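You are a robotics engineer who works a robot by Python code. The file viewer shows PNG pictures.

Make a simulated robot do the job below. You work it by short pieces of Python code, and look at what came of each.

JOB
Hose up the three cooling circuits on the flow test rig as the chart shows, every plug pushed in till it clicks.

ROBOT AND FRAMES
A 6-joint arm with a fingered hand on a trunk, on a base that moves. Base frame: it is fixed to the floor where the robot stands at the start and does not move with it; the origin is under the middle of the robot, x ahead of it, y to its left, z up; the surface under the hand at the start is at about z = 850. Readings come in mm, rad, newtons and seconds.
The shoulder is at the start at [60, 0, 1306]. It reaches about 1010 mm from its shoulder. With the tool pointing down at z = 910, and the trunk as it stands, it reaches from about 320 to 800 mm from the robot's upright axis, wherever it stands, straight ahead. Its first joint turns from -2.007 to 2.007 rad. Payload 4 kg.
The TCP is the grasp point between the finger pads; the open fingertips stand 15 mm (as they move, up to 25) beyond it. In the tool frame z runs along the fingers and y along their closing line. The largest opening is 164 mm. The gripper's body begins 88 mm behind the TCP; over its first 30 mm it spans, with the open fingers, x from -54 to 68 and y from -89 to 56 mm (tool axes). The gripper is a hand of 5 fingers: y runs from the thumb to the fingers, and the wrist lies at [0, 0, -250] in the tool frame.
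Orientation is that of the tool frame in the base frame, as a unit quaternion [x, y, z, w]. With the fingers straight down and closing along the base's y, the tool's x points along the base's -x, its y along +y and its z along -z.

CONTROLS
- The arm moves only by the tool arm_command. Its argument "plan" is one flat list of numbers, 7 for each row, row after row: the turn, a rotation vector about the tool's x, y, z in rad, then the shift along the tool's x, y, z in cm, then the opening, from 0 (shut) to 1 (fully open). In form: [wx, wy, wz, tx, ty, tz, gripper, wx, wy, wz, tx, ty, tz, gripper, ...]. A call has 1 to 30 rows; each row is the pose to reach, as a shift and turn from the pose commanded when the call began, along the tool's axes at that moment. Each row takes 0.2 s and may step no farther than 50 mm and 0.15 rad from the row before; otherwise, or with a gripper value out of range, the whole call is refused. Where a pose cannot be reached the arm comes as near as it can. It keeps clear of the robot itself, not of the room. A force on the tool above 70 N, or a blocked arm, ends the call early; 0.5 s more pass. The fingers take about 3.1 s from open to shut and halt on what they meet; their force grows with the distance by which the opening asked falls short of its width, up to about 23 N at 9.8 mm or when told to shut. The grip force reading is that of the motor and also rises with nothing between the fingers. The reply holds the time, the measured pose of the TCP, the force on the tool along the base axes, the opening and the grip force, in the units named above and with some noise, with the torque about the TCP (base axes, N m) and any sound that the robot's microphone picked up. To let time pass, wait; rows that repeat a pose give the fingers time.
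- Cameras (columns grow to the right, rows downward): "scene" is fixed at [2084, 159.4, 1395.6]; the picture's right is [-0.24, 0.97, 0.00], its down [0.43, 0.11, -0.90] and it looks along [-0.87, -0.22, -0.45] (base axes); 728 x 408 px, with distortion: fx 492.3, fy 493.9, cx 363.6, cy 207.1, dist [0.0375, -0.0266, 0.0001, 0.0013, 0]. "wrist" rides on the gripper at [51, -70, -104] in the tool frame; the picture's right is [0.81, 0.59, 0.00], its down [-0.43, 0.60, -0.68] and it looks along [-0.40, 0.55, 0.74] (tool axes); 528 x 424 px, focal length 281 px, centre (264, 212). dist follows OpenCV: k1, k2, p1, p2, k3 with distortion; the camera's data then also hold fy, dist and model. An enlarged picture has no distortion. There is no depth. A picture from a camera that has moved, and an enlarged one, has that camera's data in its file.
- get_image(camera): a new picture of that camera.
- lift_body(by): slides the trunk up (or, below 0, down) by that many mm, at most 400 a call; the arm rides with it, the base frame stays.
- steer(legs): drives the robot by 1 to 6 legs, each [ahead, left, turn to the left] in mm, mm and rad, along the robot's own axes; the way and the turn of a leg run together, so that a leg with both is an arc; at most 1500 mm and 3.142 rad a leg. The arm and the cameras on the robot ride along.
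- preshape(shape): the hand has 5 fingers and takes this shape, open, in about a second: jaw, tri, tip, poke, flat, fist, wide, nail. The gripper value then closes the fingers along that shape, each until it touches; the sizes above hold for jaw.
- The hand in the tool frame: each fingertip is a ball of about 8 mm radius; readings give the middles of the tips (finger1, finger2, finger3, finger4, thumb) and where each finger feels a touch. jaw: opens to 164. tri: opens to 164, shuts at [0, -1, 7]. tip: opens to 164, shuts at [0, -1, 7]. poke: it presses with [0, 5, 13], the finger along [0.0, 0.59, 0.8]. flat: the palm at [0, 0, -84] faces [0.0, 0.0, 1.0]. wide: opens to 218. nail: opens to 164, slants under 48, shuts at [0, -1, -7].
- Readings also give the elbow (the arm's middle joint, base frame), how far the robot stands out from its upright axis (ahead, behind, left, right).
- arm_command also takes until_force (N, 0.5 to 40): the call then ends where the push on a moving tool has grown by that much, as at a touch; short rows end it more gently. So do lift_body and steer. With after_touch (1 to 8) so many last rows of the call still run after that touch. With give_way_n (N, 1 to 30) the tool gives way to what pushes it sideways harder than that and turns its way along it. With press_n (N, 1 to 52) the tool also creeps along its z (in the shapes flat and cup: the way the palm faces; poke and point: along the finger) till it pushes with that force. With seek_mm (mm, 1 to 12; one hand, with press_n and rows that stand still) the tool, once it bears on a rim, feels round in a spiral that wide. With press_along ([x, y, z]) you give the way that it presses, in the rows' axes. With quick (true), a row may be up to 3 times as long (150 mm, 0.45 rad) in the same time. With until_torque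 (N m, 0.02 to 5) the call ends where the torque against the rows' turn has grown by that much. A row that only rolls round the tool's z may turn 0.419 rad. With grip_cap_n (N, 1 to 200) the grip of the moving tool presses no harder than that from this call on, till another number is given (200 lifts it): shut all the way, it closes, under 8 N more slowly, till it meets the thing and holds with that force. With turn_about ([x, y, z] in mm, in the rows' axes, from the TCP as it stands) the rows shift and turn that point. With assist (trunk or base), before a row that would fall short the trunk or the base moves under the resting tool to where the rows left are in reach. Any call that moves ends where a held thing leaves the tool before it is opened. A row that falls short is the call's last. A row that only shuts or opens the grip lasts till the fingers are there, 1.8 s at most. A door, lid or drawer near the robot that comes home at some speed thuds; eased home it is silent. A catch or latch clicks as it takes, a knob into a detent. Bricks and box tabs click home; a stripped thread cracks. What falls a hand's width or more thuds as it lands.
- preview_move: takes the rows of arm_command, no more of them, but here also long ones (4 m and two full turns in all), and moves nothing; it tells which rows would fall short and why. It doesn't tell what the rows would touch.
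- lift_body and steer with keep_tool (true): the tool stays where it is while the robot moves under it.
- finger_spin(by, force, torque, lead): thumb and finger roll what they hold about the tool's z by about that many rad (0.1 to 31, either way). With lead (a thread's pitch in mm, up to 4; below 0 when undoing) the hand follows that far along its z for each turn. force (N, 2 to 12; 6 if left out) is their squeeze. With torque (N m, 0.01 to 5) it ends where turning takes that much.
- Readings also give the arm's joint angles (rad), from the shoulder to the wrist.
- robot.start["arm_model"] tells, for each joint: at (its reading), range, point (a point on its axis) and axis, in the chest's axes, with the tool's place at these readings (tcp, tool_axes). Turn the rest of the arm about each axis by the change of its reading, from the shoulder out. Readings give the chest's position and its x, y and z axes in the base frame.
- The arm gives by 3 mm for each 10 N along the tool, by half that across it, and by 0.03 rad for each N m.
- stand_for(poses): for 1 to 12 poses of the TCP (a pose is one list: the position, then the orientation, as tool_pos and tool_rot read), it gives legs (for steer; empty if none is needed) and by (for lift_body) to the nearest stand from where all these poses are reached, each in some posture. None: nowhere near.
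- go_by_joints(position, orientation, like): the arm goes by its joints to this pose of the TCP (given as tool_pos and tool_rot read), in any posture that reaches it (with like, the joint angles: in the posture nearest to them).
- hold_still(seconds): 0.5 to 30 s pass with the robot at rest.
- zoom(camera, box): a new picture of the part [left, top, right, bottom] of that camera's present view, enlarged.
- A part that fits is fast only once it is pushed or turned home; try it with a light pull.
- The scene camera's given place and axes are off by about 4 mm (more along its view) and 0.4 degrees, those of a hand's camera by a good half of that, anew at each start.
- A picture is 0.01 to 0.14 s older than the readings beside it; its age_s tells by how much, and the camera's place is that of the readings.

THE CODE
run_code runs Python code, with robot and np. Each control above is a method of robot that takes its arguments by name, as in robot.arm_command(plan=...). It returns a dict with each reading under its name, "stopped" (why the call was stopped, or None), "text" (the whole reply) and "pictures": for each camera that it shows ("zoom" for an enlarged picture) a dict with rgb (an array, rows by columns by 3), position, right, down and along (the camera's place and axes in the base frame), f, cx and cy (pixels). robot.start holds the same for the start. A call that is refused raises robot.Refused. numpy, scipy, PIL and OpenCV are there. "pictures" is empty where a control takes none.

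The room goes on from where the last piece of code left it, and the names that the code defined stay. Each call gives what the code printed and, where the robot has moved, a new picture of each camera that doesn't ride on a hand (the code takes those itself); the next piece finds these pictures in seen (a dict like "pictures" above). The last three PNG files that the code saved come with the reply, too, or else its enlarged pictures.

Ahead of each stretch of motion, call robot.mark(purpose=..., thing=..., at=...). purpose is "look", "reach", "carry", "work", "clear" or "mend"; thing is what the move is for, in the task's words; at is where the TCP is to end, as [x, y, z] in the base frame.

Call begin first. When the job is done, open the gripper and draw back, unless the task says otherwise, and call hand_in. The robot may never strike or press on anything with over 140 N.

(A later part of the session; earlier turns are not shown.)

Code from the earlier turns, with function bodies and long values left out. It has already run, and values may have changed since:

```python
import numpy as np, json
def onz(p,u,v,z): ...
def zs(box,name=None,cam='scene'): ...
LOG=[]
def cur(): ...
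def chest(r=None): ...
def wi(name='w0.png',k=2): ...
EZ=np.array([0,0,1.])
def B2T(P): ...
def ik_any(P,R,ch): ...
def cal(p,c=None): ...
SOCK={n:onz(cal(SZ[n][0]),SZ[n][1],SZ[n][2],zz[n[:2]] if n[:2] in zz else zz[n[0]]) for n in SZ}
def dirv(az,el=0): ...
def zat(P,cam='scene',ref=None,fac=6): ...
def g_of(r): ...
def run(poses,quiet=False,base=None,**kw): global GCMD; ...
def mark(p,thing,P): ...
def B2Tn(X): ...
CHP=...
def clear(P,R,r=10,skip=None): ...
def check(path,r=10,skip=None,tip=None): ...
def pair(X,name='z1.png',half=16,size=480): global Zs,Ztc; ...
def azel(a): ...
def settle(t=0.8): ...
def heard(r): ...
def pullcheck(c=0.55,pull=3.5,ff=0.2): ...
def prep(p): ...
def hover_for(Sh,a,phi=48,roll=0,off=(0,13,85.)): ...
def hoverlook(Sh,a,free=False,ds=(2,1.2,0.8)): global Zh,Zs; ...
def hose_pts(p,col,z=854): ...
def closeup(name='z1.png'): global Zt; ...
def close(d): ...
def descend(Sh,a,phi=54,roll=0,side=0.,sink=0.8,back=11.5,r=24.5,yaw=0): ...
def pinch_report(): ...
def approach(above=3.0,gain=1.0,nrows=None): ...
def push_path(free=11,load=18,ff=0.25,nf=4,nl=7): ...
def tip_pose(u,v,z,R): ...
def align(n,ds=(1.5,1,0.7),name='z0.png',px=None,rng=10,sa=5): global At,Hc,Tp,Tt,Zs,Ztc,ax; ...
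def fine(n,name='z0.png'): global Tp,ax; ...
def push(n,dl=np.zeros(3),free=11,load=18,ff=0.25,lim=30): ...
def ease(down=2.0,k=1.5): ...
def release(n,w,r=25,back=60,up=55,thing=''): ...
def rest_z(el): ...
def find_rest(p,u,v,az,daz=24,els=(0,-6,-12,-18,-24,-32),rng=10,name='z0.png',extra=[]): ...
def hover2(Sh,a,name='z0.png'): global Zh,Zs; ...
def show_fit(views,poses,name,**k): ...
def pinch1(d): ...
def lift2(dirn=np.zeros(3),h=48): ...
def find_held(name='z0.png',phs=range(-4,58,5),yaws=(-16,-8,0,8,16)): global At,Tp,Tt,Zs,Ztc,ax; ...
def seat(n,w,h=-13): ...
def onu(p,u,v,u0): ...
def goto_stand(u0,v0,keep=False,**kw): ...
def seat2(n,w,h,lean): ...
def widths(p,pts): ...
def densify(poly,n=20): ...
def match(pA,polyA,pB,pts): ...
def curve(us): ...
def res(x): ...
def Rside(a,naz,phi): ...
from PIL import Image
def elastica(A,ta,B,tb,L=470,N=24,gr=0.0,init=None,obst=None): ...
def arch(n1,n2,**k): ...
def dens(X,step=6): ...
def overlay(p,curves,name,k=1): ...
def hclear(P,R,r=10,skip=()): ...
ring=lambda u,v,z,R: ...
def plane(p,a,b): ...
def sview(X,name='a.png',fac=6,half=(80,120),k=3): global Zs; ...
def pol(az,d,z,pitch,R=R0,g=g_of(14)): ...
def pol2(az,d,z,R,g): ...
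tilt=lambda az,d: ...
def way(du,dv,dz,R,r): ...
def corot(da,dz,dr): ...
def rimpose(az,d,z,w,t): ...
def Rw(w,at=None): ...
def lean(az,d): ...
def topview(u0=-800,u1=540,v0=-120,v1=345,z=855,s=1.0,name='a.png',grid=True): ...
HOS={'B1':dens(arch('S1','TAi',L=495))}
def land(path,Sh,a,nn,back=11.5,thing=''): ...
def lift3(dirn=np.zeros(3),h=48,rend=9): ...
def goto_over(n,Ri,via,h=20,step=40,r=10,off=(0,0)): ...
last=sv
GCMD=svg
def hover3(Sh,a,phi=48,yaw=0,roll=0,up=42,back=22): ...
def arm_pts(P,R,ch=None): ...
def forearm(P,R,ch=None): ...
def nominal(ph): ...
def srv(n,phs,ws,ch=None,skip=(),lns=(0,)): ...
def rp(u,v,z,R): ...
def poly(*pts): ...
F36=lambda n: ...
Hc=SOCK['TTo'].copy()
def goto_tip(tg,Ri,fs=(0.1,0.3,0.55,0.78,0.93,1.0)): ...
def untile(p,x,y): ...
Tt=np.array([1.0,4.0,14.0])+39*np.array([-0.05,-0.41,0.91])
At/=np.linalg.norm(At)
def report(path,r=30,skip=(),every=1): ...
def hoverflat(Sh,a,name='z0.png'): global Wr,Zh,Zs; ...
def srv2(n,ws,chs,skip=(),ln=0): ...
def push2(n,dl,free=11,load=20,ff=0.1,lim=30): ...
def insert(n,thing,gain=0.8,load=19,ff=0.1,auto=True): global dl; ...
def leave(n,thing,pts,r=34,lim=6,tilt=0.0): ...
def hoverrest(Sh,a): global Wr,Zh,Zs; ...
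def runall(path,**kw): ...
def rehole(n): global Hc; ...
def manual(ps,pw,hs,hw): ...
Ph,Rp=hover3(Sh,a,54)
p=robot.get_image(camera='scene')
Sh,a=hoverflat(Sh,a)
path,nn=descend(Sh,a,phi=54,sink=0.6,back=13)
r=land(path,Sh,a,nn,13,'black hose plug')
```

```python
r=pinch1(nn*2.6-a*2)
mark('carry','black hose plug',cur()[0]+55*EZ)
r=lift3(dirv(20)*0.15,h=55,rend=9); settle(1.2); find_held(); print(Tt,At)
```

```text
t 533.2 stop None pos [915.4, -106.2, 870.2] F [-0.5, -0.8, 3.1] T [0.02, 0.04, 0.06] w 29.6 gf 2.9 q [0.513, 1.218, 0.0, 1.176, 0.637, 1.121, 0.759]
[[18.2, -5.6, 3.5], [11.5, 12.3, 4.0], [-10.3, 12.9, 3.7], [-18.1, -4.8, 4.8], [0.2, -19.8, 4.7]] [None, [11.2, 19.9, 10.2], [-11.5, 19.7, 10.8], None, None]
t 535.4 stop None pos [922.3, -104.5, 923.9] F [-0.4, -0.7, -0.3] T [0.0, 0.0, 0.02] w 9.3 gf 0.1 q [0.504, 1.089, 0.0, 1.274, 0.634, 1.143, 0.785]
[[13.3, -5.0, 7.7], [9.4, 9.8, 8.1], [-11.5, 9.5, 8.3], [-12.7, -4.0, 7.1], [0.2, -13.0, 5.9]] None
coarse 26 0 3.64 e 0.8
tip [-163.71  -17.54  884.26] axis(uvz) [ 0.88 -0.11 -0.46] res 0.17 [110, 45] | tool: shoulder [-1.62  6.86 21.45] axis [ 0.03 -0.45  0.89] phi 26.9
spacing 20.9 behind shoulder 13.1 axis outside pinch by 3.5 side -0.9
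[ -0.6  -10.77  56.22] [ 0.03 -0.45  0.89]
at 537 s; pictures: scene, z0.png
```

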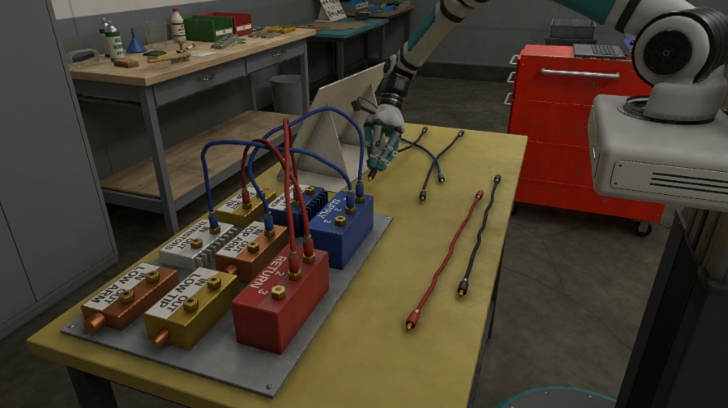

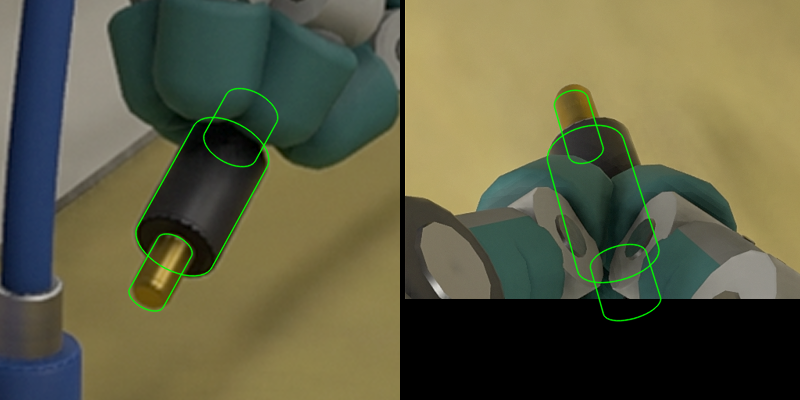

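```python
for L in LOG[-60:]:
    if L.get('width',99)<16: print(L['time'],L['width'],L['gripper_force'],L['fingertips'][1:3],L.get('touch'))
for k,H in HOS.items(): print(k,np.round(B2Tn(H[::max(1,len(H)//10)])).astype(int).tolist())
```

```text
380.8 9.0 4.6 [[10.9, 9.8, 7.2], [-11.0, 9.1, 6.9]] None
384.1 6.9 0.0 [[9.2, 9.1, 7.3], [-8.8, 8.5, 7.0]] None
385.0 0.0 5.8 [[10.7, 11.8, 8.9], [-9.6, 10.3, 8.4]] None
386.5 0.0 3.9 [[9.9, 11.1, 8.5], [-9.6, 9.8, 8.8]] None
387.4 0.0 4.0 [[9.9, 11.1, 8.5], [-9.6, 9.8, 8.8]] None
390.0 0.0 4.9 [[8.8, 13.3, 10.0], [-8.8, 12.1, 8.7]] [None, [9.4, 7.6, 13.2], None, None, None]
391.2 0.0 5.2 [[9.7, 11.0, 9.3], [-9.1, 9.3, 9.4]] None
423.0 15.5 5.2 [[8.9, 9.2, 4.6], [-10.4, 10.4, 5.3]] [None, [8.2, 4.2, 9.0], None, [-7.6, -2.4, 8.0], None]
424.4 15.5 4.8 [[8.9, 9.2, 4.6], [-10.4, 10.4, 5.3]] [None, [7.3, 4.8, 9.7], None, [-7.8, -2.0, 7.6], None]
425.2 15.5 4.7 [[8.9, 9.2, 4.6], [-10.4, 10.4, 5.3]] [None, [7.7, 5.5, 8.6], None, [-8.3, -2.5, 7.5], None]
426.4 15.5 5.5 [[8.9, 9.2, 4.6], [-10.4, 10.4, 5.3]] [None, [7.9, 4.9, 8.7], None, [-8.0, -2.2, 7.3], None]
428.5 15.5 4.7 [[9.1, 9.6, 6.1], [-9.4, 10.4, 5.1]] [[7.5, -1.7, 7.5], [8.4, 6.2, 9.8], None, [-7.4, -1.5, 7.7], None]
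432.8 15.8 4.8 [[9.6, 11.4, 4.4], [-9.3, 11.1, 5.0]] [[7.1, -1.5, 6.2], [7.7, 7.1, 10.3], [-6.7, 7.9, 10.4], [-5.3, -1.1, 7.3], None]
436.5 15.1 4.7 [[8.6, 10.3, 6.3], [-9.5, 11.1, 5.9]] [None, None, None, [-6.4, -3.2, 7.4], None]
500.5 0.0 1.2 [[9.8, 10.3, 11.7], [-9.2, 10.2, 12.4]] None
505.7 0.0 8.3 [[6.6, 6.7, 11.6], [-10.2, 6.4, 12.2]] None
507.1 0.0 8.0 [[6.6, 6.7, 11.6], [-10.2, 6.4, 12.2]] None
507.9 0.0 8.5 [[6.6, 6.7, 11.6], [-10.2, 6.4, 12.2]] None
508.5 0.0 8.1 [[6.6, 6.7, 11.6], [-10.2, 6.4, 12.2]] None
511.1 0.0 8.3 [[5.9, 6.8, 11.6], [-10.2, 6.4, 12.2]] None
512.2 0.0 7.9 [[7.2, 6.6, 11.8], [-10.2, 6.4, 12.2]] None
535.4 9.3 0.1 [[9.4, 9.8, 8.1], [-11.5, 9.5, 8.3]] None
B1 [[194, -97, 954], [188, -114, 998], [179, -135, 1040], [168, -123, 1083], [155, -88, 1109], [139, -49, 1130], [116, -12, 1148], [89, 19, 1133], [68, 36, 1095], [57, 39, 1049], [51, 39, 1001]]
B2 [[103, 39, 984], [119, 27, 1026], [141, 3, 1060], [165, -29, 1084], [184, -72, 1092], [198, -117, 1097], [204, -164, 1091], [199, -201, 1064], [196, -217, 1022], [195, -223, 975]]
Rd1 [[73, -227, 934], [78, -222, 981], [93, -204, 1021], [113, -182, 1056], [141, -151, 1080], [172, -119, 1094], [203, -85, 1094], [231, -50, 1080], [255, -16, 1056], [277, 15, 1029], [291, 36, 989]]
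Rd2 [[73, -97, 964], [79, -95, 1011], [94, -89, 1056], [117, -79, 1095], [150, -62, 1125], [193, -41, 1125], [233, -20, 1110], [271, 0, 1089], [302, 17, 1058], [330, 30, 1022]]
at 537 s; pictures: none, as the robot has not moved
```

```python
ch=chest(); print(B2T(ch[0]))
srv2('TRi',range(0,360,20),[ch])
Tt0,At0=Tt.copy(),At.copy()
ph=np.radians(12); At=np.array([0,-np.sin(ph),np.cos(ph)]); Tt=np.array([-0.5,9.5,8.5])+51*At
print('phi 12')
srv2('TRi',range(0,360,20),[ch])
Tt,At=Tt0,At0
```

```text
[ -38.2  621.3 1258. ]
TRi w 0 [[0.17, 0.23]] (-10, 'TRo*') {'B1': (10, 13), 'Rd1': (23, 14), 'Rd2': (-23, 51)} {'B1': 22, 'Rd2': 22}
TRi w 20 [[0.41, 0.48]] (1, 'TRo*') {'B1': (-11, 7), 'B2': (38, 45), 'Rd1': (41, 34), 'Rd2': (-24, 32)} {'B1': 2, 'Rd2': 10}
TRi w 40 [[0.65, 0.71]] (3, 'TRo*') {'B1': (-21, 48), 'B2': (41, 32), 'Rd2': (-13, 36)} {'B1': -13, 'Rd2': 27}
TRi w 60 [[0.88, 0.91]] (3, 'TRo*') {'B1': (-15, 62), 'B2': (48, 4), 'Rd2': (-3, 60)} {'B1': -10}
TRi w 80 [[0.79, 0.82]] (14, 'TRo*') {'B1': (8, 17), 'B2': (59, -1), 'Rd2': (17, 89)} {'B1': 15}
TRi w 100 [[0.76, 0.78]] (25, 'S') {'B1': (34, -19), 'B2': (70, 41), 'Rd2': (18, 116)} {}
TRi w 120 [[0.8, 0.82]] (28, 'TRo*') {'B1': (46, 29), 'Rd2': (22, 139)} {}
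TRi w 140 [[0.85, 0.91]] (32, 'TRo*') {'Rd2': (32, 158)} {}
TRi w 160 [[0.61, 0.67]] (33, 'TR') {'Rd2': (40, 171)} {}
TRi w 180 [[0.37, 0.44]] (33, 'chart') {} {'chart': 40}
TRi w 200 [[0.13, 0.19]] (20, 'chart') {'Rd2': (41, 183)} {'chart': 29}
TRi w 220 [[-0.11, -0.06]] (20, 'chart') {'Rd2': (35, 181)} {}
TRi w 240 [[-9.0, -9.0]] (18, 'chart') {'Rd2': (28, 174)} {}
TRi w 260 [[-9.0, -9.0]] (31, 'TRo*') {'Rd2': (25, 162)} {}
TRi w 280 [[-9.0, -9.0]] (19, 'TRo*') {'Rd1': (34, 88), 'Rd2': (22, 145)} {}
TRi w 300 [[-9.0, -9.0]] (8, 'TRo*') {'Rd1': (24, 46), 'Rd2': (4, 125)} {'B1': 42}
TRi w 320 [[-9.0, -9.0]] (5, 'TRo*') {'Rd1': (10, 6), 'Rd2': (-14, 103)} {'B1': 17}
TRi w 340 [[-0.07, -0.02]] (5, 'TRo*') {'B1': (29, 61), 'Rd1': (17, -9), 'Rd2': (-17, 77)} {'B1': 29, 'Rd2': 40}
phi 12
TRi w 0 [[0.35, 0.43]] (2, 'TRo*') {'B1': (49, 31), 'Rd1': (52, -11), 'Rd2': (-12, 36)} {}
TRi w 20 [[0.48, 0.55]] (8, 'TRo*') {'B1': (40, 15), 'B2': (75, 43), 'Rd1': (55, 14), 'Rd2': (2, 6)} {'B1': 43}
TRi w 40 [[0.59, 0.67]] (11, 'TRo*') {'B1': (37, 27), 'B2': (70, 27), 'Rd1': (66, 44), 'Rd2': (2, 3)} {'B1': 40}
TRi w 60 [[0.69, 0.77]] (9, 'TRo*') {'B1': (42, 45), 'B2': (76, 16), 'Rd2': (-8, 30)} {'B1': 43}
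TRi w 80 [[0.75, 0.84]] (16, 'TRo*') {'B1': (51, 19), 'B2': (83, 25), 'Rd2': (11, 62)} {}
TRi w 100 [[0.77, 0.85]] (27, 'TRo*') {'B1': (64, -4), 'Rd2': (22, 92)} {}
TRi w 120 [[0.72, 0.81]] (25, 'TRo*') {'B1': (64, 29), 'Rd2': (15, 117)} {}
TRi w 140 [[0.64, 0.72]] (26, 'TRo*') {'Rd2': (16, 136)} {}
TRi w 160 [[0.53, 0.61]] (30, 'TRo*') {'Rd2': (26, 149)} {}
TRi w 180 [[0.41, 0.49]] (36, 'TRo*') {'Rd2': (38, 158)} {}
TRi w 200 [[0.29, 0.36]] (30, 'TRo*') {'Rd2': (27, 162)} {}
TRi w 220 [[0.18, 0.25]] (26, 'TRo*') {'Rd2': (17, 161)} {}
TRi w 240 [[0.09, 0.16]] (25, 'TRo*') {'Rd2': (15, 155)} {}
TRi w 260 [[0.04, 0.07]] (27, 'TRo*') {'Rd2': (22, 145)} {}
TRi w 280 [[-0.06, -0.06]] (16, 'TRo*') {'Rd2': (14, 131)} {}
TRi w 300 [[0.06, 0.13]] (10, 'TRo*') {'Rd2': (-5, 113)} {}
TRi w 320 [[0.14, 0.2]] (11, 'TRo*') {'Rd1': (39, 24), 'Rd2': (-1, 91)} {}
TRi w 340 [[0.24, 0.31]] (8, 'TRo*') {'Rd1': (45, -7), 'Rd2': (9, 65)} {}
at 537 s; pictures: none, as the robot has not moved
```

```python
for i,L in enumerate(LOG):
    if 'snap' in L.get('text',''):
        for M in LOG[i-5:i+1]: print(M['time'],M['width'],M['gripper_force'],M['fingertips'],M['force'])
        print()
print(GCMD,g_of(9))
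Wr=cal(wi('a.png')); Z=zs([340,60,470,200],'b.png')
```

```text
37.7 0.1 5.0 [[9.2, -0.6, 7.1], [12.0, 12.4, 6.1], [-7.3, 10.1, 8.2], [-6.6, -0.1, 10.2], [-0.1, -6.7, 8.1]] [0.0, 0.4, -1.0]
38.7 0.1 4.6 [[9.2, -0.6, 7.1], [12.0, 12.4, 6.1], [-7.3, 10.1, 8.2], [-6.6, -0.1, 10.2], [-0.1, -6.7, 8.1]] [0.2, 0.3, -0.3]
41.9 0.1 4.9 [[9.2, -0.6, 7.1], [12.0, 12.4, 6.1], [-7.7, 10.3, 8.0], [-7.2, 1.5, 10.0], [-0.1, -6.7, 8.1]] [1.1, 0.2, 3.7]
44.4 0.1 4.8 [[9.2, -0.6, 7.1], [10.4, 13.5, 5.8], [-8.1, 11.1, 8.3], [-7.2, 1.6, 10.0], [-0.1, -6.7, 8.1]] [3.4, 4.7, 25.0]
45.8 0.1 5.1 [[9.2, -0.6, 7.1], [12.7, 14.2, 5.8], [-8.1, 11.1, 8.3], [-5.8, 1.6, 10.8], [-0.1, -6.7, 8.1]] [7.0, 7.7, 33.7]
46.8 0.1 5.2 [[9.2, 1.2, 6.4], [11.6, 16.1, 5.6], [-8.2, 11.7, 8.4], [-6.2, 3.4, 9.6], [0.5, -5.6, 8.0]] [1.9, 2.2, 26.9]

57.3 40.6 0.0 [[27.3, -8.0, 6.4], [17.4, 23.9, 7.5], [-17.6, 24.3, 6.9], [-27.3, -8.1, 6.5], [0.9, -29.2, 6.9]] [-0.2, 1.3, 0.0]
60.2 0.1 4.2 [[8.9, -2.1, 11.1], [9.7, 8.5, 12.8], [-7.9, 8.6, 12.0], [-9.3, -0.8, 11.3], [0.1, -6.0, 10.0]] [-0.1, 0.1, 1.6]
61.6 0.1 11.8 [[8.3, -1.5, 11.0], [8.2, 8.3, 12.3], [-6.6, 6.9, 11.8], [-7.8, -0.8, 11.2], [0.1, -6.0, 10.0]] [0.4, -0.6, -0.1]
68.9 0.1 23.2 [[6.5, -1.1, 10.4], [8.2, 8.3, 12.3], [-4.9, 8.6, 11.3], [-6.4, 0.7, 9.9], [0.1, -6.0, 10.0]] [-0.4, 0.5, 0.3]
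73.2 0.1 23.2 [[6.5, -1.1, 10.4], [8.2, 8.3, 12.3], [-6.1, 7.3, 12.7], [-6.4, 0.7, 9.9], [0.1, -6.0, 10.0]] [0.3, 0.2, -0.3]
77.4 0.1 5.1 [[7.1, 1.3, 9.9], [8.3, 9.5, 13.3], [-6.4, 9.8, 11.6], [-6.1, 2.2, 10.7], [-0.1, -6.8, 8.7]] [1.7, 0.5, 19.5]

134.3 0.0 1.2 [[9.0, -1.2, 11.4], [9.8, 11.2, 8.2], [-12.8, 12.1, 7.9], [-12.2, -2.5, 6.8], [-0.5, -8.6, 8.6]] [-0.1, 0.9, -0.3]
139.8 0.0 4.7 [[7.5, -0.1, 10.2], [7.7, 11.6, 7.4], [-10.9, 10.3, 7.8], [-9.9, -1.9, 7.9], [-0.6, -7.4, 7.7]] [0.2, -0.3, -0.7]
141.2 0.0 4.8 [[7.5, -0.1, 10.2], [7.7, 11.6, 7.4], [-10.9, 10.3, 7.8], [-9.9, -1.9, 7.9], [-0.6, -7.4, 7.7]] [0.6, 0.3, 0.4]
141.9 0.0 4.7 [[7.5, -0.1, 10.2], [7.7, 11.6, 7.4], [-10.9, 10.3, 7.8], [-9.9, -1.9, 7.9], [-0.6, -7.4, 7.7]] [0.7, 0.1, -0.4]
144.5 0.0 5.3 [[8.1, 2.7, 10.8], [8.5, 13.3, 9.5], [-9.9, 12.1, 7.9], [-10.2, -0.9, 6.5], [0.3, -5.2, 7.6]] [0.2, -2.8, 28.1]
145.9 0.0 5.0 [[7.1, 1.2, 9.7], [7.5, 13.5, 7.5], [-9.9, 12.1, 7.9], [-10.2, -0.9, 6.5], [0.3, -5.2, 7.6]] [0.4, 1.1, 23.1]

189.7 0.3 8.0 [[5.8, 0.7, 9.9], [9.7, 8.7, 13.0], [-9.3, 8.2, 12.0], [-7.9, -2.5, 10.9], [-0.8, -9.6, 10.2]] [-0.4, -0.3, -0.3]
195.3 0.3 8.5 [[5.8, 0.7, 9.9], [9.7, 8.7, 13.0], [-9.3, 8.2, 12.0], [-8.5, -2.0, 11.1], [-0.8, -9.6, 10.2]] [-0.5, 1.6, -0.2]
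197.7 0.3 8.7 [[5.8, 0.7, 9.9], [9.7, 8.7, 13.0], [-9.3, 8.2, 12.0], [-8.5, -2.0, 11.1], [-0.8, -9.6, 10.2]] [0.5, 0.4, -1.1]
202.6 0.3 7.9 [[5.8, 0.7, 9.9], [9.7, 8.7, 13.0], [-9.3, 8.2, 12.0], [-8.5, -2.0, 11.1], [-0.8, -9.6, 10.2]] [0.5, 0.3, 0.5]
204.9 0.3 7.7 [[5.8, 0.7, 9.9], [9.7, 8.7, 13.0], [-9.3, 8.2, 12.0], [-8.5, -2.0, 11.1], [-0.8, -9.6, 10.2]] [0.3, 0.4, -0.1]
207.7 0.3 5.8 [[5.2, 0.2, 10.1], [9.7, 8.7, 13.0], [-7.8, 8.3, 11.6], [-8.2, -2.9, 11.5], [-0.8, -9.6, 10.2]] [0.3, -0.4, 24.9]

286.5 0.1 8.0 [[6.7, -1.1, 9.5], [10.2, 7.1, 13.5], [-9.1, 7.6, 11.8], [-6.1, -0.9, 10.5], [-0.2, -8.8, 10.4]] [1.5, -0.1, 0.3]
288.2 0.1 8.0 [[6.7, -1.1, 9.5], [10.2, 7.1, 13.5], [-9.1, 7.6, 11.8], [-6.1, -0.9, 10.5], [-0.2, -8.8, 10.4]] [0.5, -0.3, 0.3]
294.8 0.1 8.3 [[6.7, -1.1, 9.5], [11.1, 8.3, 12.8], [-9.1, 7.6, 11.8], [-6.1, -0.9, 10.5], [-0.2, -8.8, 10.4]] [0.1, 1.1, -0.6]
300.6 0.1 8.0 [[6.7, -1.1, 9.5], [11.1, 8.3, 12.8], [-9.1, 7.6, 11.8], [-6.1, -0.9, 10.5], [-0.2, -8.8, 10.4]] [0.1, 0.3, -1.2]
302.9 0.1 8.3 [[6.7, -1.1, 9.5], [11.1, 8.3, 12.8], [-9.1, 7.6, 11.8], [-6.1, -0.9, 10.5], [-0.2, -8.8, 10.4]] [-0.5, 0.4, -0.2]
305.5 0.1 8.1 [[6.7, -1.1, 9.5], [11.1, 8.3, 12.8], [-9.1, 7.6, 11.8], [-5.6, -2.4, 10.0], [-0.3, -9.9, 10.1]] [0.3, 1.2, 19.6]

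332.1 0.1 0.1 [[9.0, -1.4, 10.7], [12.5, 12.1, 7.6], [-7.8, 9.4, 11.5], [-11.1, -2.1, 11.2], [-0.9, -9.0, 9.1]] [-0.2, 0.5, -0.6]
340.1 0.1 8.1 [[7.2, 0.2, 9.9], [12.2, 8.0, 7.8], [-3.9, 9.1, 11.8], [-7.7, -0.6, 10.6], [0.1, -6.8, 9.3]] [-0.7, -0.6, -0.3]
348.0 0.1 7.3 [[7.2, 0.2, 9.9], [12.2, 8.0, 7.8], [-3.9, 9.1, 11.8], [-7.7, -0.6, 10.6], [0.1, -6.8, 9.3]] [0.3, -0.3, 0.1]
353.0 0.1 8.0 [[7.2, 0.2, 9.9], [12.2, 8.0, 7.8], [-3.9, 9.1, 11.8], [-7.7, -0.6, 10.6], [0.1, -6.8, 9.3]] [0.4, 0.5, -0.4]
357.3 0.1 8.0 [[7.2, 0.2, 9.9], [12.2, 8.0, 7.8], [-3.9, 9.1, 11.8], [-7.7, -0.6, 10.6], [0.1, -6.8, 9.3]] [-0.4, 0.2, -0.5]
360.1 0.1 7.7 [[6.6, 0.8, 10.7], [14.1, 8.0, 7.9], [-3.6, 8.8, 11.0], [-7.7, -0.6, 10.6], [0.0, -7.2, 10.3]] [0.4, -0.3, 18.8]

380.8 9.0 4.6 [[8.9, -3.2, 5.1], [10.9, 9.8, 7.2], [-11.0, 9.1, 6.9], [-9.8, -2.9, 5.9], [0.2, -11.3, 6.0]] [0.0, 0.0, 0.2]
384.1 6.9 0.0 [[11.6, -4.9, 7.5], [9.2, 9.1, 7.3], [-8.8, 8.5, 7.0], [-10.3, -3.9, 6.7], [0.1, -13.3, 6.7]] [0.6, 0.4, -0.6]
385.0 0.0 5.8 [[11.0, -2.0, 7.5], [10.7, 11.8, 8.9], [-9.6, 10.3, 8.4], [-11.3, -2.5, 10.5], [0.7, -7.0, 10.1]] [0.0, -0.4, -0.2]
386.5 0.0 3.9 [[9.6, -1.7, 7.0], [9.9, 11.1, 8.5], [-9.6, 9.8, 8.8], [-9.2, -1.8, 11.0], [0.4, -8.9, 8.6]] [-0.7, 0.3, 0.3]
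387.4 0.0 4.0 [[9.6, -1.7, 7.0], [9.9, 11.1, 8.5], [-9.6, 9.8, 8.8], [-9.2, -1.8, 11.0], [0.4, -8.9, 8.6]] [-0.3, 0.4, -0.6]
390.0 0.0 4.9 [[9.0, 0.0, 6.3], [8.8, 13.3, 10.0], [-8.8, 12.1, 8.7], [-9.5, 0.2, 11.5], [-0.5, -6.1, 9.5]] [1.5, 1.0, 23.9]

423.0 15.5 5.2 [[10.8, -3.8, 5.1], [8.9, 9.2, 4.6], [-10.4, 10.4, 5.3], [-10.6, -3.5, 5.0], [-0.6, -12.2, 4.4]] [0.5, 0.6, 0.1]
424.4 15.5 4.8 [[10.8, -3.8, 5.1], [8.9, 9.2, 4.6], [-10.4, 10.4, 5.3], [-10.6, -3.5, 5.0], [-0.6, -12.2, 4.4]] [0.3, -0.1, 0.0]
425.2 15.5 4.7 [[10.8, -3.8, 5.1], [8.9, 9.2, 4.6], [-10.4, 10.4, 5.3], [-10.6, -3.5, 5.0], [-0.6, -12.2, 4.4]] [-0.5, 1.2, 0.0]
426.4 15.5 5.5 [[10.8, -3.8, 5.1], [8.9, 9.2, 4.6], [-10.4, 10.4, 5.3], [-10.6, -3.5, 5.0], [-0.6, -12.2, 4.4]] [-0.1, -0.1, 0.2]
428.5 15.5 4.7 [[10.8, -3.8, 5.1], [9.1, 9.6, 6.1], [-9.4, 10.4, 5.1], [-11.3, -3.1, 4.8], [-0.6, -12.2, 4.4]] [1.6, 0.2, 2.5]
432.8 15.8 4.8 [[11.2, -2.9, 5.0], [9.6, 11.4, 4.4], [-9.3, 11.1, 5.0], [-11.2, -2.0, 4.0], [0.1, -11.0, 4.0]] [2.6, 0.9, 22.5]

459.4 18.6 8.1 [[8.9, -3.1, 2.8], [10.8, 10.3, 4.3], [-12.0, 8.9, 6.1], [-8.2, -3.0, 3.5], [-0.4, -13.6, 4.2]] [-0.1, 0.3, 0.1]
468.2 18.3 7.7 [[8.9, -3.1, 2.8], [10.8, 10.3, 4.3], [-10.5, 9.3, 5.6], [-8.2, -3.0, 3.5], [-0.4, -13.6, 4.2]] [0.3, 0.8, -0.4]
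473.3 18.3 8.3 [[8.9, -3.1, 2.8], [10.8, 10.3, 4.3], [-10.5, 9.3, 5.6], [-8.2, -3.0, 3.5], [-0.4, -13.6, 4.2]] [0.1, 1.1, 0.1]
477.7 18.3 8.1 [[8.9, -3.1, 2.8], [11.1, 9.5, 6.1], [-10.5, 9.3, 5.6], [-8.0, -3.1, 2.8], [-0.4, -13.6, 4.2]] [0.1, 0.7, -0.6]
479.6 18.3 8.3 [[8.9, -3.1, 2.8], [11.1, 9.5, 6.1], [-10.5, 9.3, 5.6], [-8.0, -3.1, 2.8], [-0.4, -13.6, 4.2]] [-0.5, 0.2, -0.5]
482.4 18.2 7.9 [[8.1, -2.2, 2.8], [11.6, 11.3, 5.7], [-11.2, 11.0, 4.7], [-8.2, -2.1, 2.6], [0.3, -11.7, 4.5]] [2.4, 1.1, 18.2]

500.5 0.0 1.2 [[8.7, -1.6, 11.8], [9.8, 10.3, 11.7], [-9.2, 10.2, 12.4], [-10.1, -2.1, 12.9], [-0.3, -9.4, 10.0]] [0.6, -0.2, 0.4]
505.7 0.0 8.3 [[8.6, -0.4, 10.4], [6.6, 6.7, 11.6], [-10.2, 6.4, 12.2], [-8.0, -3.9, 12.6], [-0.8, -7.1, 8.8]] [-0.3, -0.8, -1.0]
507.1 0.0 8.0 [[8.6, -0.4, 10.4], [6.6, 6.7, 11.6], [-10.2, 6.4, 12.2], [-8.0, -3.9, 12.6], [-0.8, -7.1, 8.8]] [0.6, 0.3, -0.3]
507.9 0.0 8.5 [[8.6, -0.4, 10.4], [6.6, 6.7, 11.6], [-10.2, 6.4, 12.2], [-8.0, -3.9, 12.6], [-0.8, -7.1, 8.8]] [0.5, -0.4, 0.1]
508.5 0.0 8.1 [[8.6, -0.4, 10.4], [6.6, 6.7, 11.6], [-10.2, 6.4, 12.2], [-8.0, -3.9, 12.6], [-0.8, -7.1, 8.8]] [-0.3, 0.1, 0.6]
511.1 0.0 8.3 [[7.1, -1.0, 11.3], [5.9, 6.8, 11.6], [-10.2, 6.4, 12.2], [-8.0, -3.9, 12.6], [-0.8, -7.1, 8.8]] [1.9, 1.3, 22.8]

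0.012195121951219513 0.012195121951219513
at 540 s; pictures: a.png, b.png
```

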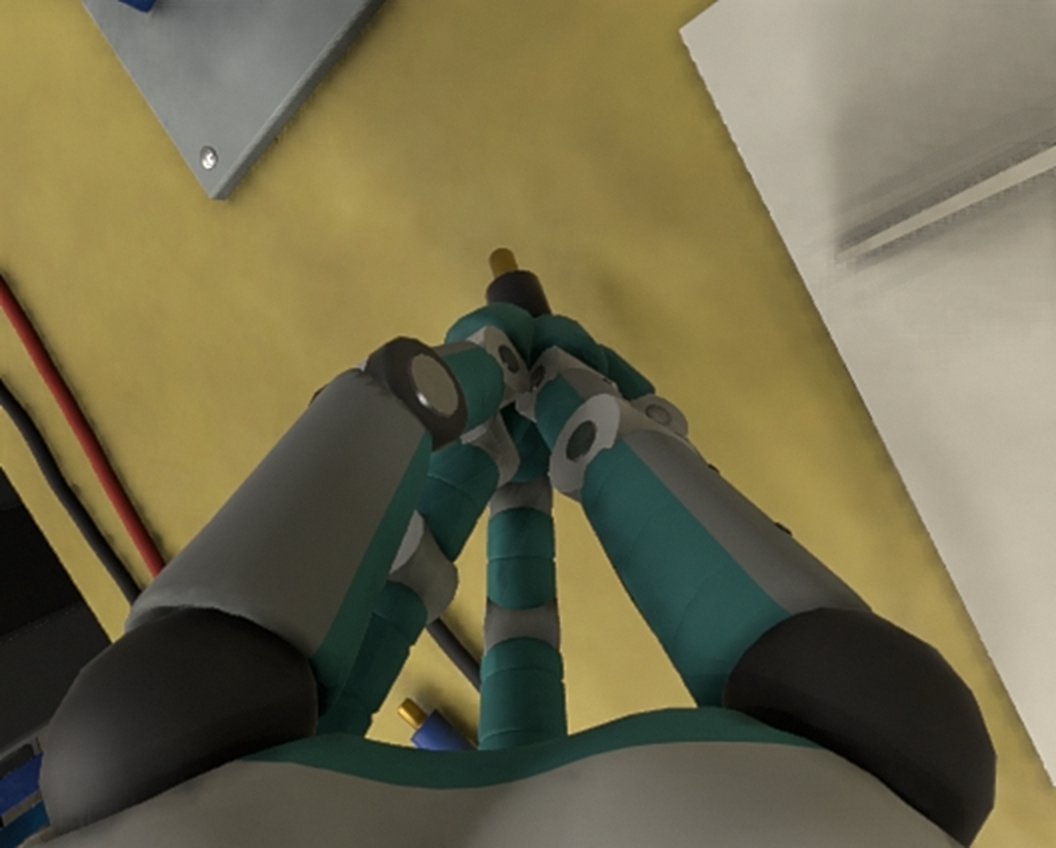

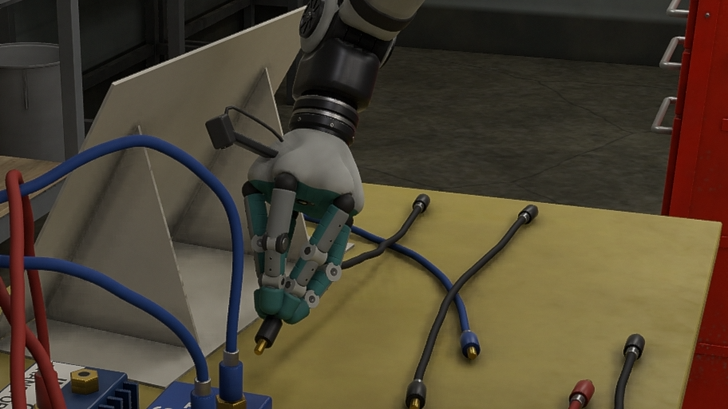

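```python
find_held(); print(last['width'],last['gripper_force'],last['fingertips'],Tt,At)
```

```text
coarse 26 0 3.78 e 1.3
tip [-163.28  -17.3   884.61] axis(uvz) [ 0.88 -0.11 -0.46] res 0.16 [111, 55] | tool: shoulder [-1.64  6.   21.33] axis [ 0.02 -0.45  0.89] phi 26.5
spacing 20.9 behind shoulder 13.4 axis outside pinch by 2.6 side -0.8
9.3 0.1 [[13.3, -5.0, 7.7], [9.4, 9.8, 8.1], [-11.5, 9.5, 8.3], [-12.7, -4.0, 7.1], [0.2, -13.0, 5.9]] [ -0.89 -11.4   56.23] [ 0.02 -0.45  0.89]
at 542 s; pictures: z0.png
```

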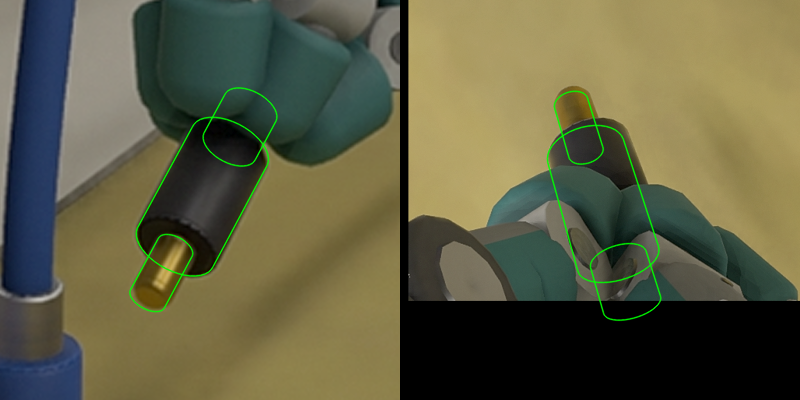

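```python
def srv3(n,ws,ch,la,ld,skip=()):
    for w in ws:
        R=lean(la,ld)*Rw(w); out=[]
        for h in (25,-13):
            P=SOCK[n]+h*EZ-R.apply(Tt); hc=hclear(P,R,10,skip); out.append({k:v for k,v in hc.items() if min(v)<30})
        print(n,'w',w,round(float(ik_any(P,R,ch)[1]),2),clear(P,R,10,n),out,{k:v for k,v in forearm(P,R,ch)[1].items() if v<35 and k not in skip},'cam',B2T(P+R.apply([55,-75,-112])).round())
for la in (160,200):
    print(la); srv3('TRi',range(50,135,10),ch,la,4)
```

```text
160
TRi w 50 0.91 (7, 'TRo*') [{'B1': (11, 26), 'B2': (58, 1), 'Rd2': (-5, 23)}, {'B1': (-7, 60), 'B2': (51, 13), 'Rd2': (-12, 44)}] {'B1': -5} cam [ 135.  -31. 1042.]
TRi w 60 0.87 (9, 'TRo*') [{'B1': (15, 37), 'B2': (66, 3), 'Rd2': (1, 43)}, {'B1': (-1, 52), 'B2': (55, 1), 'Rd2': (-1, 60)}] {'B1': 2} cam [ 122.   -9. 1041.]
TRi w 70 0.82 (12, 'TRo*') [{'B1': (22, 22), 'B2': (71, 13), 'Rd2': (12, 64)}, {'B1': (9, 31), 'B2': (64, -3), 'Rd2': (11, 75)}] {'B1': 15} cam [ 105.   10. 1039.]
TRi w 80 0.78 (18, 'TRo*') [{'B1': (31, -1), 'B2': (75, 28), 'Rd2': (23, 85)}, {'B1': (21, 7), 'B2': (66, 8), 'Rd2': (21, 91)}] {'B1': 31} cam [  86.   25. 1038.]
TRi w 90 0.76 (24, 'S') [{'B1': (37, -23)}, {'B1': (32, -16), 'B2': (70, 27), 'Rd2': (27, 106)}] {} cam [  64.   38. 1036.]
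TRi w 100 0.76 (25, 'S') [{'B1': (41, -3)}, {'B1': (38, -11), 'Rd2': (26, 120)}] {} cam [  41.   46. 1034.]
TRi w 110 0.78 (29, 'S') [{'B1': (46, 21)}, {'B1': (43, 13), 'Rd2': (27, 133)}] {} cam [  16.   50. 1033.]
TRi w 120 0.81 (32, 'TR') [{}, {'Rd2': (29, 145)}] {} cam [  -9.   50. 1031.]
TRi w 130 0.86 (31, 'TR') [{}, {}] {} cam [ -34.   45. 1029.]
200
TRi w 50 0.85 (7, 'TRo*') [{'B1': (17, 21), 'B2': (62, 4), 'Rd2': (-4, 17)}, {'B1': (0, 55), 'B2': (55, 15), 'Rd2': (-12, 37)}] {'B1': 1} cam [ 134.  -37. 1045.]
TRi w 60 0.92 (8, 'TRo*') [{'B1': (21, 33), 'B2': (69, 6), 'Rd2': (-1, 36)}, {'B1': (5, 56), 'B2': (59, 4), 'Rd2': (-4, 53)}] {'B1': 6} cam [ 122.  -15. 1045.]
TRi w 70 0.86 (12, 'TRo*') [{'B1': (28, 24), 'B2': (74, 16), 'Rd2': (9, 57)}, {'B1': (15, 33), 'B2': (67, 1), 'Rd2': (7, 68)}] {'B1': 17} cam [ 105.    4. 1044.]
TRi w 80 0.83 (17, 'TRo*') [{'B1': (37, 1), 'Rd2': (20, 78)}, {'B1': (27, 9), 'B2': (71, 12), 'Rd2': (18, 84)}] {'B1': 33} cam [  86.   20. 1043.]
TRi w 90 0.81 (23, 'TRo*') [{'B1': (43, -20)}, {'B1': (38, -15), 'B2': (75, 29), 'Rd2': (27, 100)}] {} cam [  64.   32. 1042.]
TRi w 100 0.81 (28, 'S') [{'B1': (47, -2)}, {'B1': (44, -11), 'Rd2': (26, 114)}] {} cam [  40.   40. 1041.]
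TRi w 110 0.82 (32, 'TRo*') [{'B1': (51, 22)}, {'B1': (48, 13), 'Rd2': (26, 128)}] {} cam [  16.   44. 1039.]
TRi w 120 0.86 (33, 'TRo*') [{}, {'Rd2': (28, 140)}] {} cam [ -10.   44. 1038.]
TRi w 130 0.91 (33, 'TR') [{}, {}] {} cam [ -34.   39. 1036.]
at 542 s; pictures: none, as the robot has not moved
```

```python
Ri=Rw(115); n='TRi'
path=goto_over(n,Ri,[(-135,-15,945,0.25),(-105,-35,990,0.65),(-45,-75,985,0.96)],h=20,step=36); report(path)
for P,R,g in path: print(B2T(P+R.apply(Tt)).round(),np.round(azel(R.apply(At))),B2T(P+R.apply([0,0,-250])).round(),B2T(P+R.apply([55,-75,-112])).round(),clear(P,R,10,n))
print(B2Tn(CHP).min(0),B2Tn(CHP).max(0))
```

```text
rows 21 joint margins [1.46 0.89 0.76 2.24 0.27 2.07] q end [-0.01  0.67  0.    1.77  0.56  0.32 -0.93]
min clearance (50, 'TRo*') at row 21 of 21
{'B1': (46, 24), 'B2': (84, 89), 'Rd1': (99, 207), 'Rd2': (30, 135)} tip z [888, 900, 916, 929, 941, 950, 959, 968, 976, 983, 988, 990, 988, 986, 984, 982, 981, 985, 968, 952, 947]
{'B1': (46, 24), 'B2': (84, 89), 'Rd1': (99, 207), 'Rd2': (30, 135)} forearm {'B1': 96, 'B2': 184, 'Rd1': 223, 'Rd2': 165, 'chart': 56}
[-161.  -17.  889.] [354. -28.] [-347.   -0. 1132.] [-211.  -67. 1064.] (51, 'chart')
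[-156.  -17.  901.] [357. -30.] [-335.   -4. 1150.] [-196.  -62. 1079.] (53, 'chart')
[-150.  -16.  916.] [  1. -33.] [-318.   -6. 1172.] [-176.  -54. 1099.] (56, 'chart')
[-144.  -15.  930.] [  5. -35.] [-301.   -8. 1193.] [-158.  -45. 1115.] (60, 'chart')
[-137.  -15.  941.] [  9. -38.] [-284.   -8. 1210.] [-142.  -34. 1129.] (62, 'chart')
[-131.  -15.  951.] [ 13. -41.] [-268.   -7. 1225.] [-127.  -23. 1139.] (62, 'chart')
[-127.  -16.  960.] [ 16. -44.] [-253.   -5. 1239.] [-114.  -12. 1148.] (58, 'chart')
[-124.  -19.  969.] [ 19. -48.] [-238.   -2. 1252.] [-103.   -1. 1155.] (56, 'chart')
[-121.  -22.  977.] [ 23. -52.] [-224.    1. 1264.] [ -94.   10. 1160.] (58, 'chart')
[-118.  -25.  983.] [ 26. -55.] [-210.    4. 1274.] [ -87.   20. 1163.] (57, 'chart')
[-114.  -29.  988.] [ 29. -59.] [-196.    8. 1281.] [ -80.   30. 1164.] (55, 'chart')
[-108.  -34.  990.] [ 33. -63.] [-182.   12. 1284.] [ -74.   39. 1161.] (56, 'chart')
[-100.  -37.  989.] [ 37. -67.] [-168.   15. 1283.] [ -68.   48. 1154.] (63, 'chart')
[-92. -41. 986.] [ 41. -70.] [-155.   20. 1280.] [ -64.   56. 1145.] (63, 'chart')
[-84. -45. 984.] [ 45. -74.] [-143.   25. 1277.] [ -62.   63. 1137.] (60, 'chart')
[-75. -51. 982.] [ 49. -78.] [-130.   30. 1273.] [ -59.   68. 1128.] (60, 'chart')
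[-63. -59. 982.] [ 53. -82.] [-114.   34. 1269.] [ -54.   70. 1119.] (63, 'chart')
[-41. -78. 985.] [ 48. -88.] [ -88.   34. 1267.] [ -36.   62. 1111.] (74, 'chart')
[-14. -90. 969.] [ 37. -89.] [ -60.   27. 1248.] [ -12.   54. 1091.] (82, 'S')
[  6. -95. 953.] [ 48. -90.] [ -41.   23. 1232.] [   5.   49. 1074.] (59, 'TRo*')
[ 13. -97. 948.] [117. -90.] [ -34.   21. 1227.] [  11.   48. 1069.] (50, 'TRo*')
[-578. -281.  851.] [-140.    -65.45 1114.  ]
at 542 s; pictures: none, as the robot has not moved
```

```python
mark('carry','black hose plug to TRANSFORMER IN',path[-1][0])
r=run(path); print(heard(r),r['fingertips']); settle(0.8)
d=align(n); Z=zs([250,70,440,230],'b.png')
```

```text
t 547.4 stop None pos [1129.6, -192.8, 1002.1] F [0.8, 0.2, -0.4] T [-0.01, -0.04, -0.03] w 0.3 gf 8.4 q [-0.012, 0.67, 0.0, 1.768, 0.557, 0.314, -0.915]
[] [[6.0, 0.8, 9.6], [8.4, 11.5, 9.1], [-9.8, 10.0, 7.9], [-3.8, 2.0, 8.6], [-0.6, -7.1, 9.1]]
coarse 3.84 (0, 0) 0.04
tip [ 14.83 -93.11 947.55] axis(uvz) [-0.01  0.04 -1.  ] res 0.11 [106, 67] | tool: shoulder [ 1.12  5.48 20.04] axis [ 0.03 -0.48  0.88] phi 28.6
spacing 18.3 behind shoulder 12.7 axis outside pinch by 0.9 side 1.4
hole [ 16.29 -94.56 929.33] vs map [3.62 1.97 1.83] e 0.04 r,score [(5.29, 0.33), (5.37, 0.43)] | hole-tip [  1.47  -1.45 -18.22] tilt 2.3
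at 550 s; pictures: scene, z0.png, b.png
```

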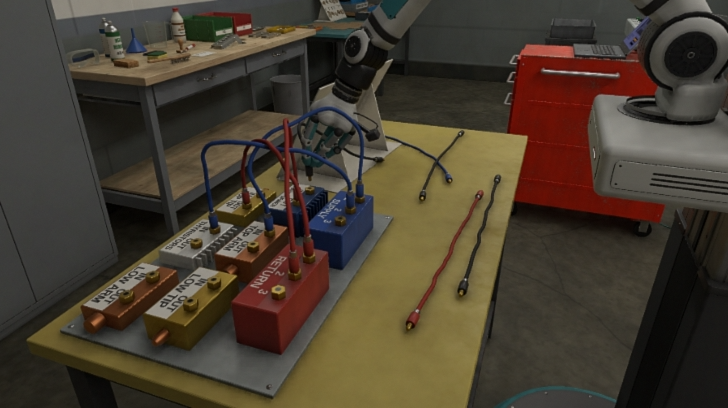

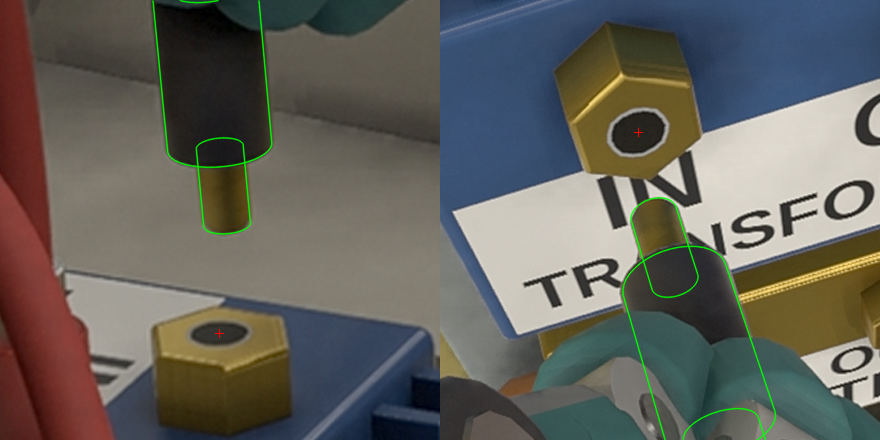

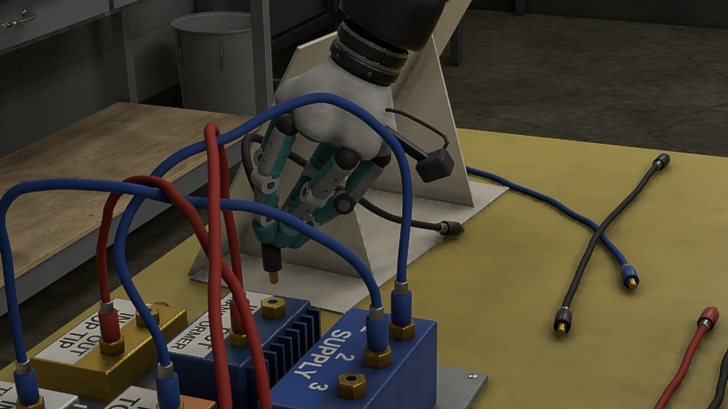

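```python
X=onz(cal(Z) if 'position' not in Z else Z,452,228,859); print(B2T(X))
Zf=zat(X,fac=6); Image.fromarray(Zf['rgb']).save('z1.png')
Wr=cal(wi('a.png'))
for px in [(412,220),(440,226),(462,230),(365,205)]: print(px,B2T(onz(Z,*px,858)).round())
```

```text
[-411.73  -67.04  859.  ]
(412, 220) [-423. -121.  858.]
(440, 226) [-416.  -83.  858.]
(462, 230) [-412.  -55.  858.]
(365, 205) [-453. -194.  858.]
at 552 s; pictures: z1.png, a.png
```

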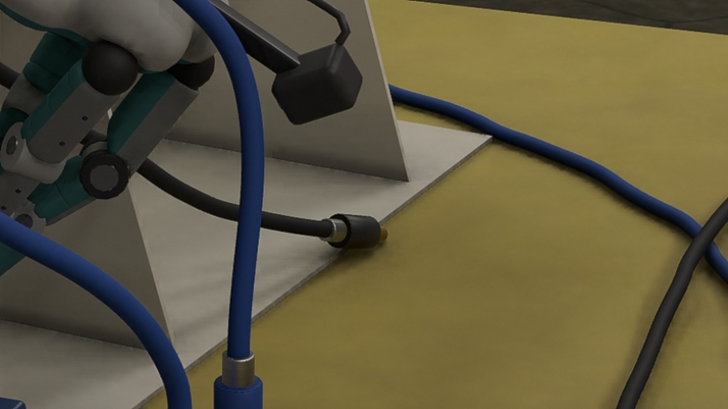

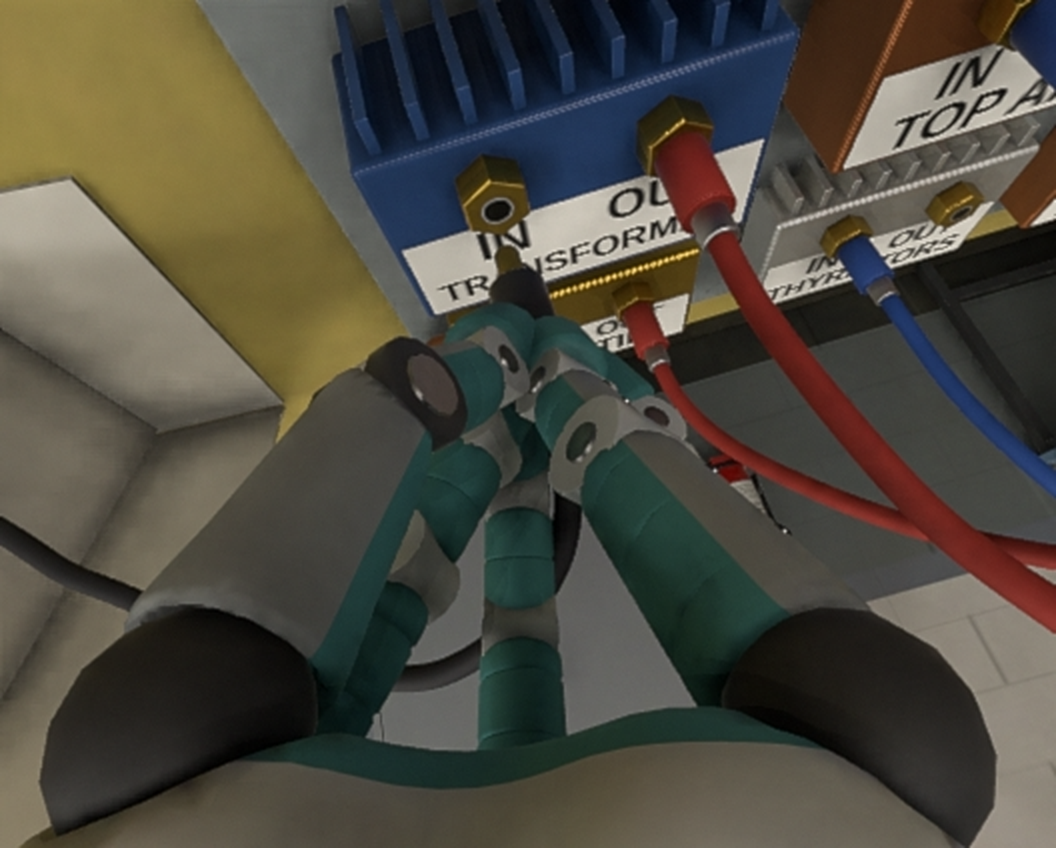

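```python
mark('carry','black hose plug to TRANSFORMER IN',cur()[0]-15*EZ)
r=insert(n,'black hose plug in TRANSFORMER IN',load=20,ff=0.1)
```

```text
t 553.6 stop None pos [1129.9, -193.4, 987.4] F [-0.2, 0.6, -0.5] T [0.01, -0.05, 0.01] w 0.3 gf 7.6 q [-0.01, 0.696, 0.0, 1.791, 0.75, 0.255, -1.119]
tip [ 16.25 -94.7  932.73] axis(uvz) [-0.05 -0.02 -1.  ] res 0.14 [90, 53] | tool: shoulder [ 3.88  5.55 20.91] axis [-0.03 -0.48  0.88] phi 28.7
hole-tip [ 0.04  0.14 -3.4 ]
t 558.0 stop None pos [1128.4, -190.8, 967.3] F [-0.1, 1.2, 23.9] T [-0.25, -0.08, 0.04] w 0.3 gf 8.4 q [-0.007, 0.738, 0.0, 1.792, 0.949, 0.216, -1.323]
HEARD ['heard: snap'] moved [ -1.2    2.4  -20.27] [[5.9, 2.9, 9.6], [9.7, 13.1, 9.2], [-9.6, 11.0, 9.2], [-5.2, 3.8, 9.8], [0.0, -6.6, 8.8]]
at 558 s; pictures: scene, b.png, z0.png, z1.png
```

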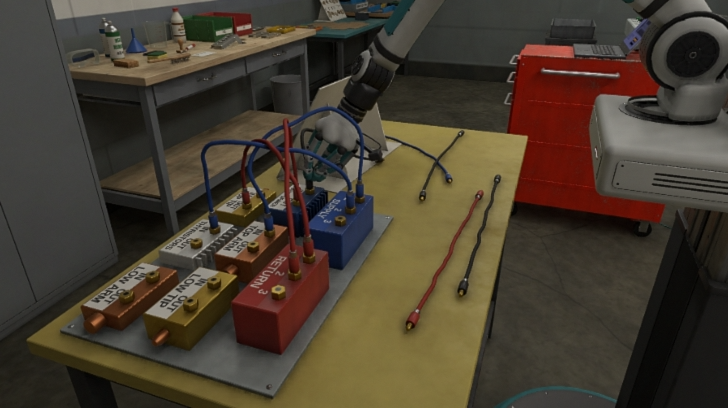

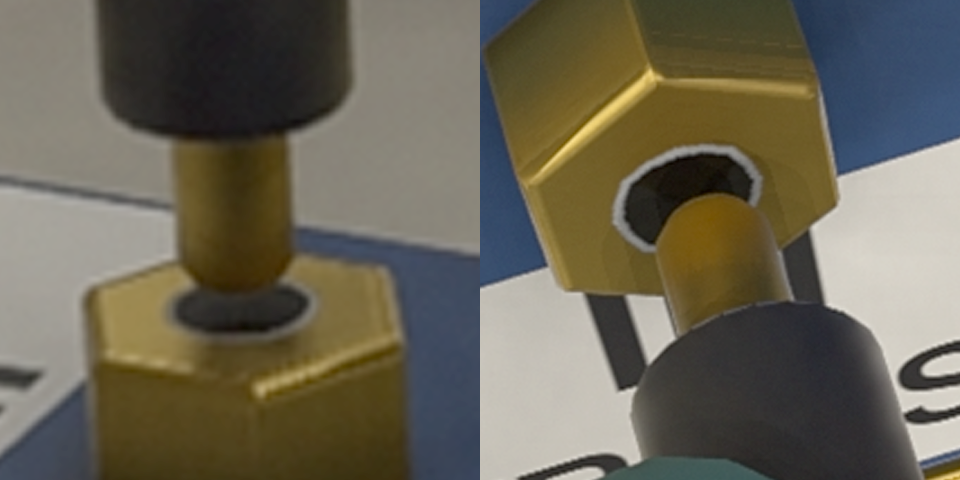

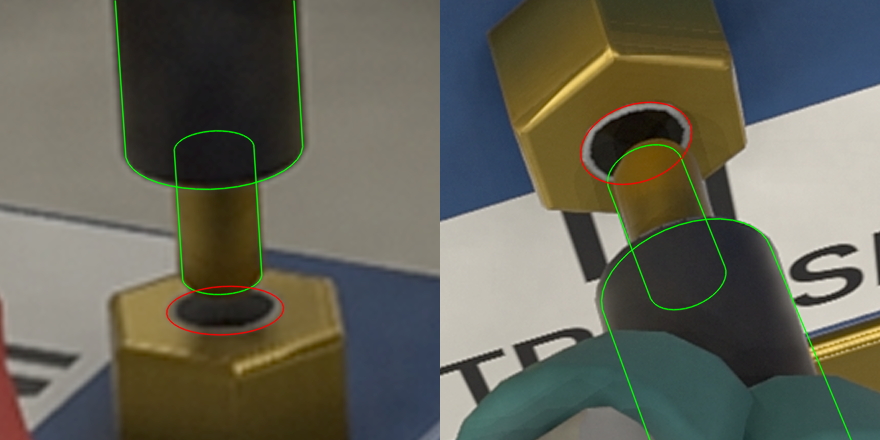

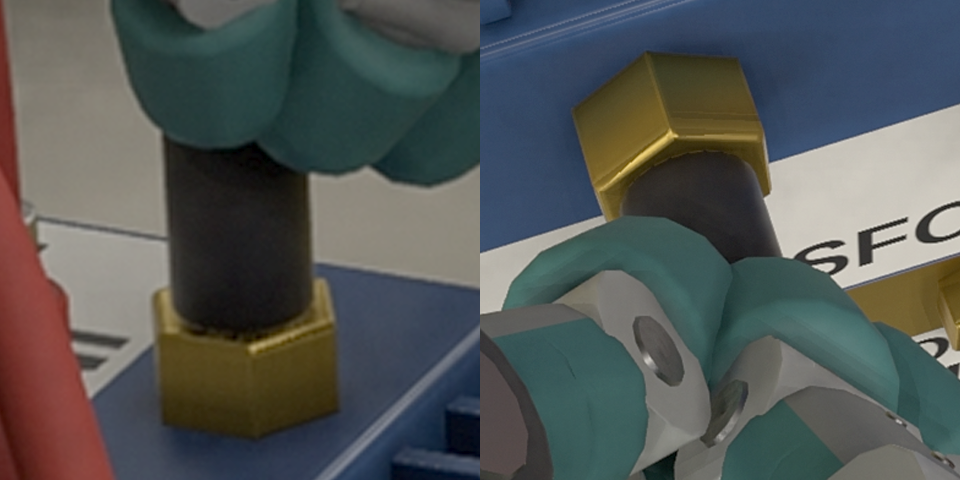

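```python
mark('work','black hose plug in TRANSFORMER IN',cur()[0]+15*EZ)
r=pullcheck(c=0.62,pull=4.5); pair(Hc+8*EZ,half=28)
P0,R0=cur(); 
for d_,z in ((0,0),(40,8),(80,20),(120,45)):
    P=P0+dirv(120)*d_+z*EZ; print(d_,hclear(P,R0,31),clear(P,R0,31,n))
```

```text
t 559.5 stop None pos [1128.0, -193.4, 970.9] F [0.4, 1.2, -1.5] T [0.01, 0.0, -0.01] w 0.3 gf 8.5 q [-0.009, 0.728, 0.0, 1.782, 0.819, 0.241, -1.19]
moved [-0.4 -2.6  3.6] []
0 {'B1': (42, 19), 'B2': (71, 78), 'Rd1': (99, 215), 'Rd2': (15, 135)} (24, 'TRo*')
40 {'B1': (24, 52), 'B2': (70, 108), 'Rd1': (135, 250), 'Rd2': (47, 175)} (24, 'S')
80 {'B1': (31, 91), 'B2': (87, 144), 'Rd1': (171, 285), 'Rd2': (85, 216)} (33, 'S1*')
120 {'B1': (58, 134), 'B2': (112, 186), 'Rd1': (207, 320), 'Rd2': (125, 257)} (60, 'S1*')
at 560 s; pictures: scene, z1.png
```

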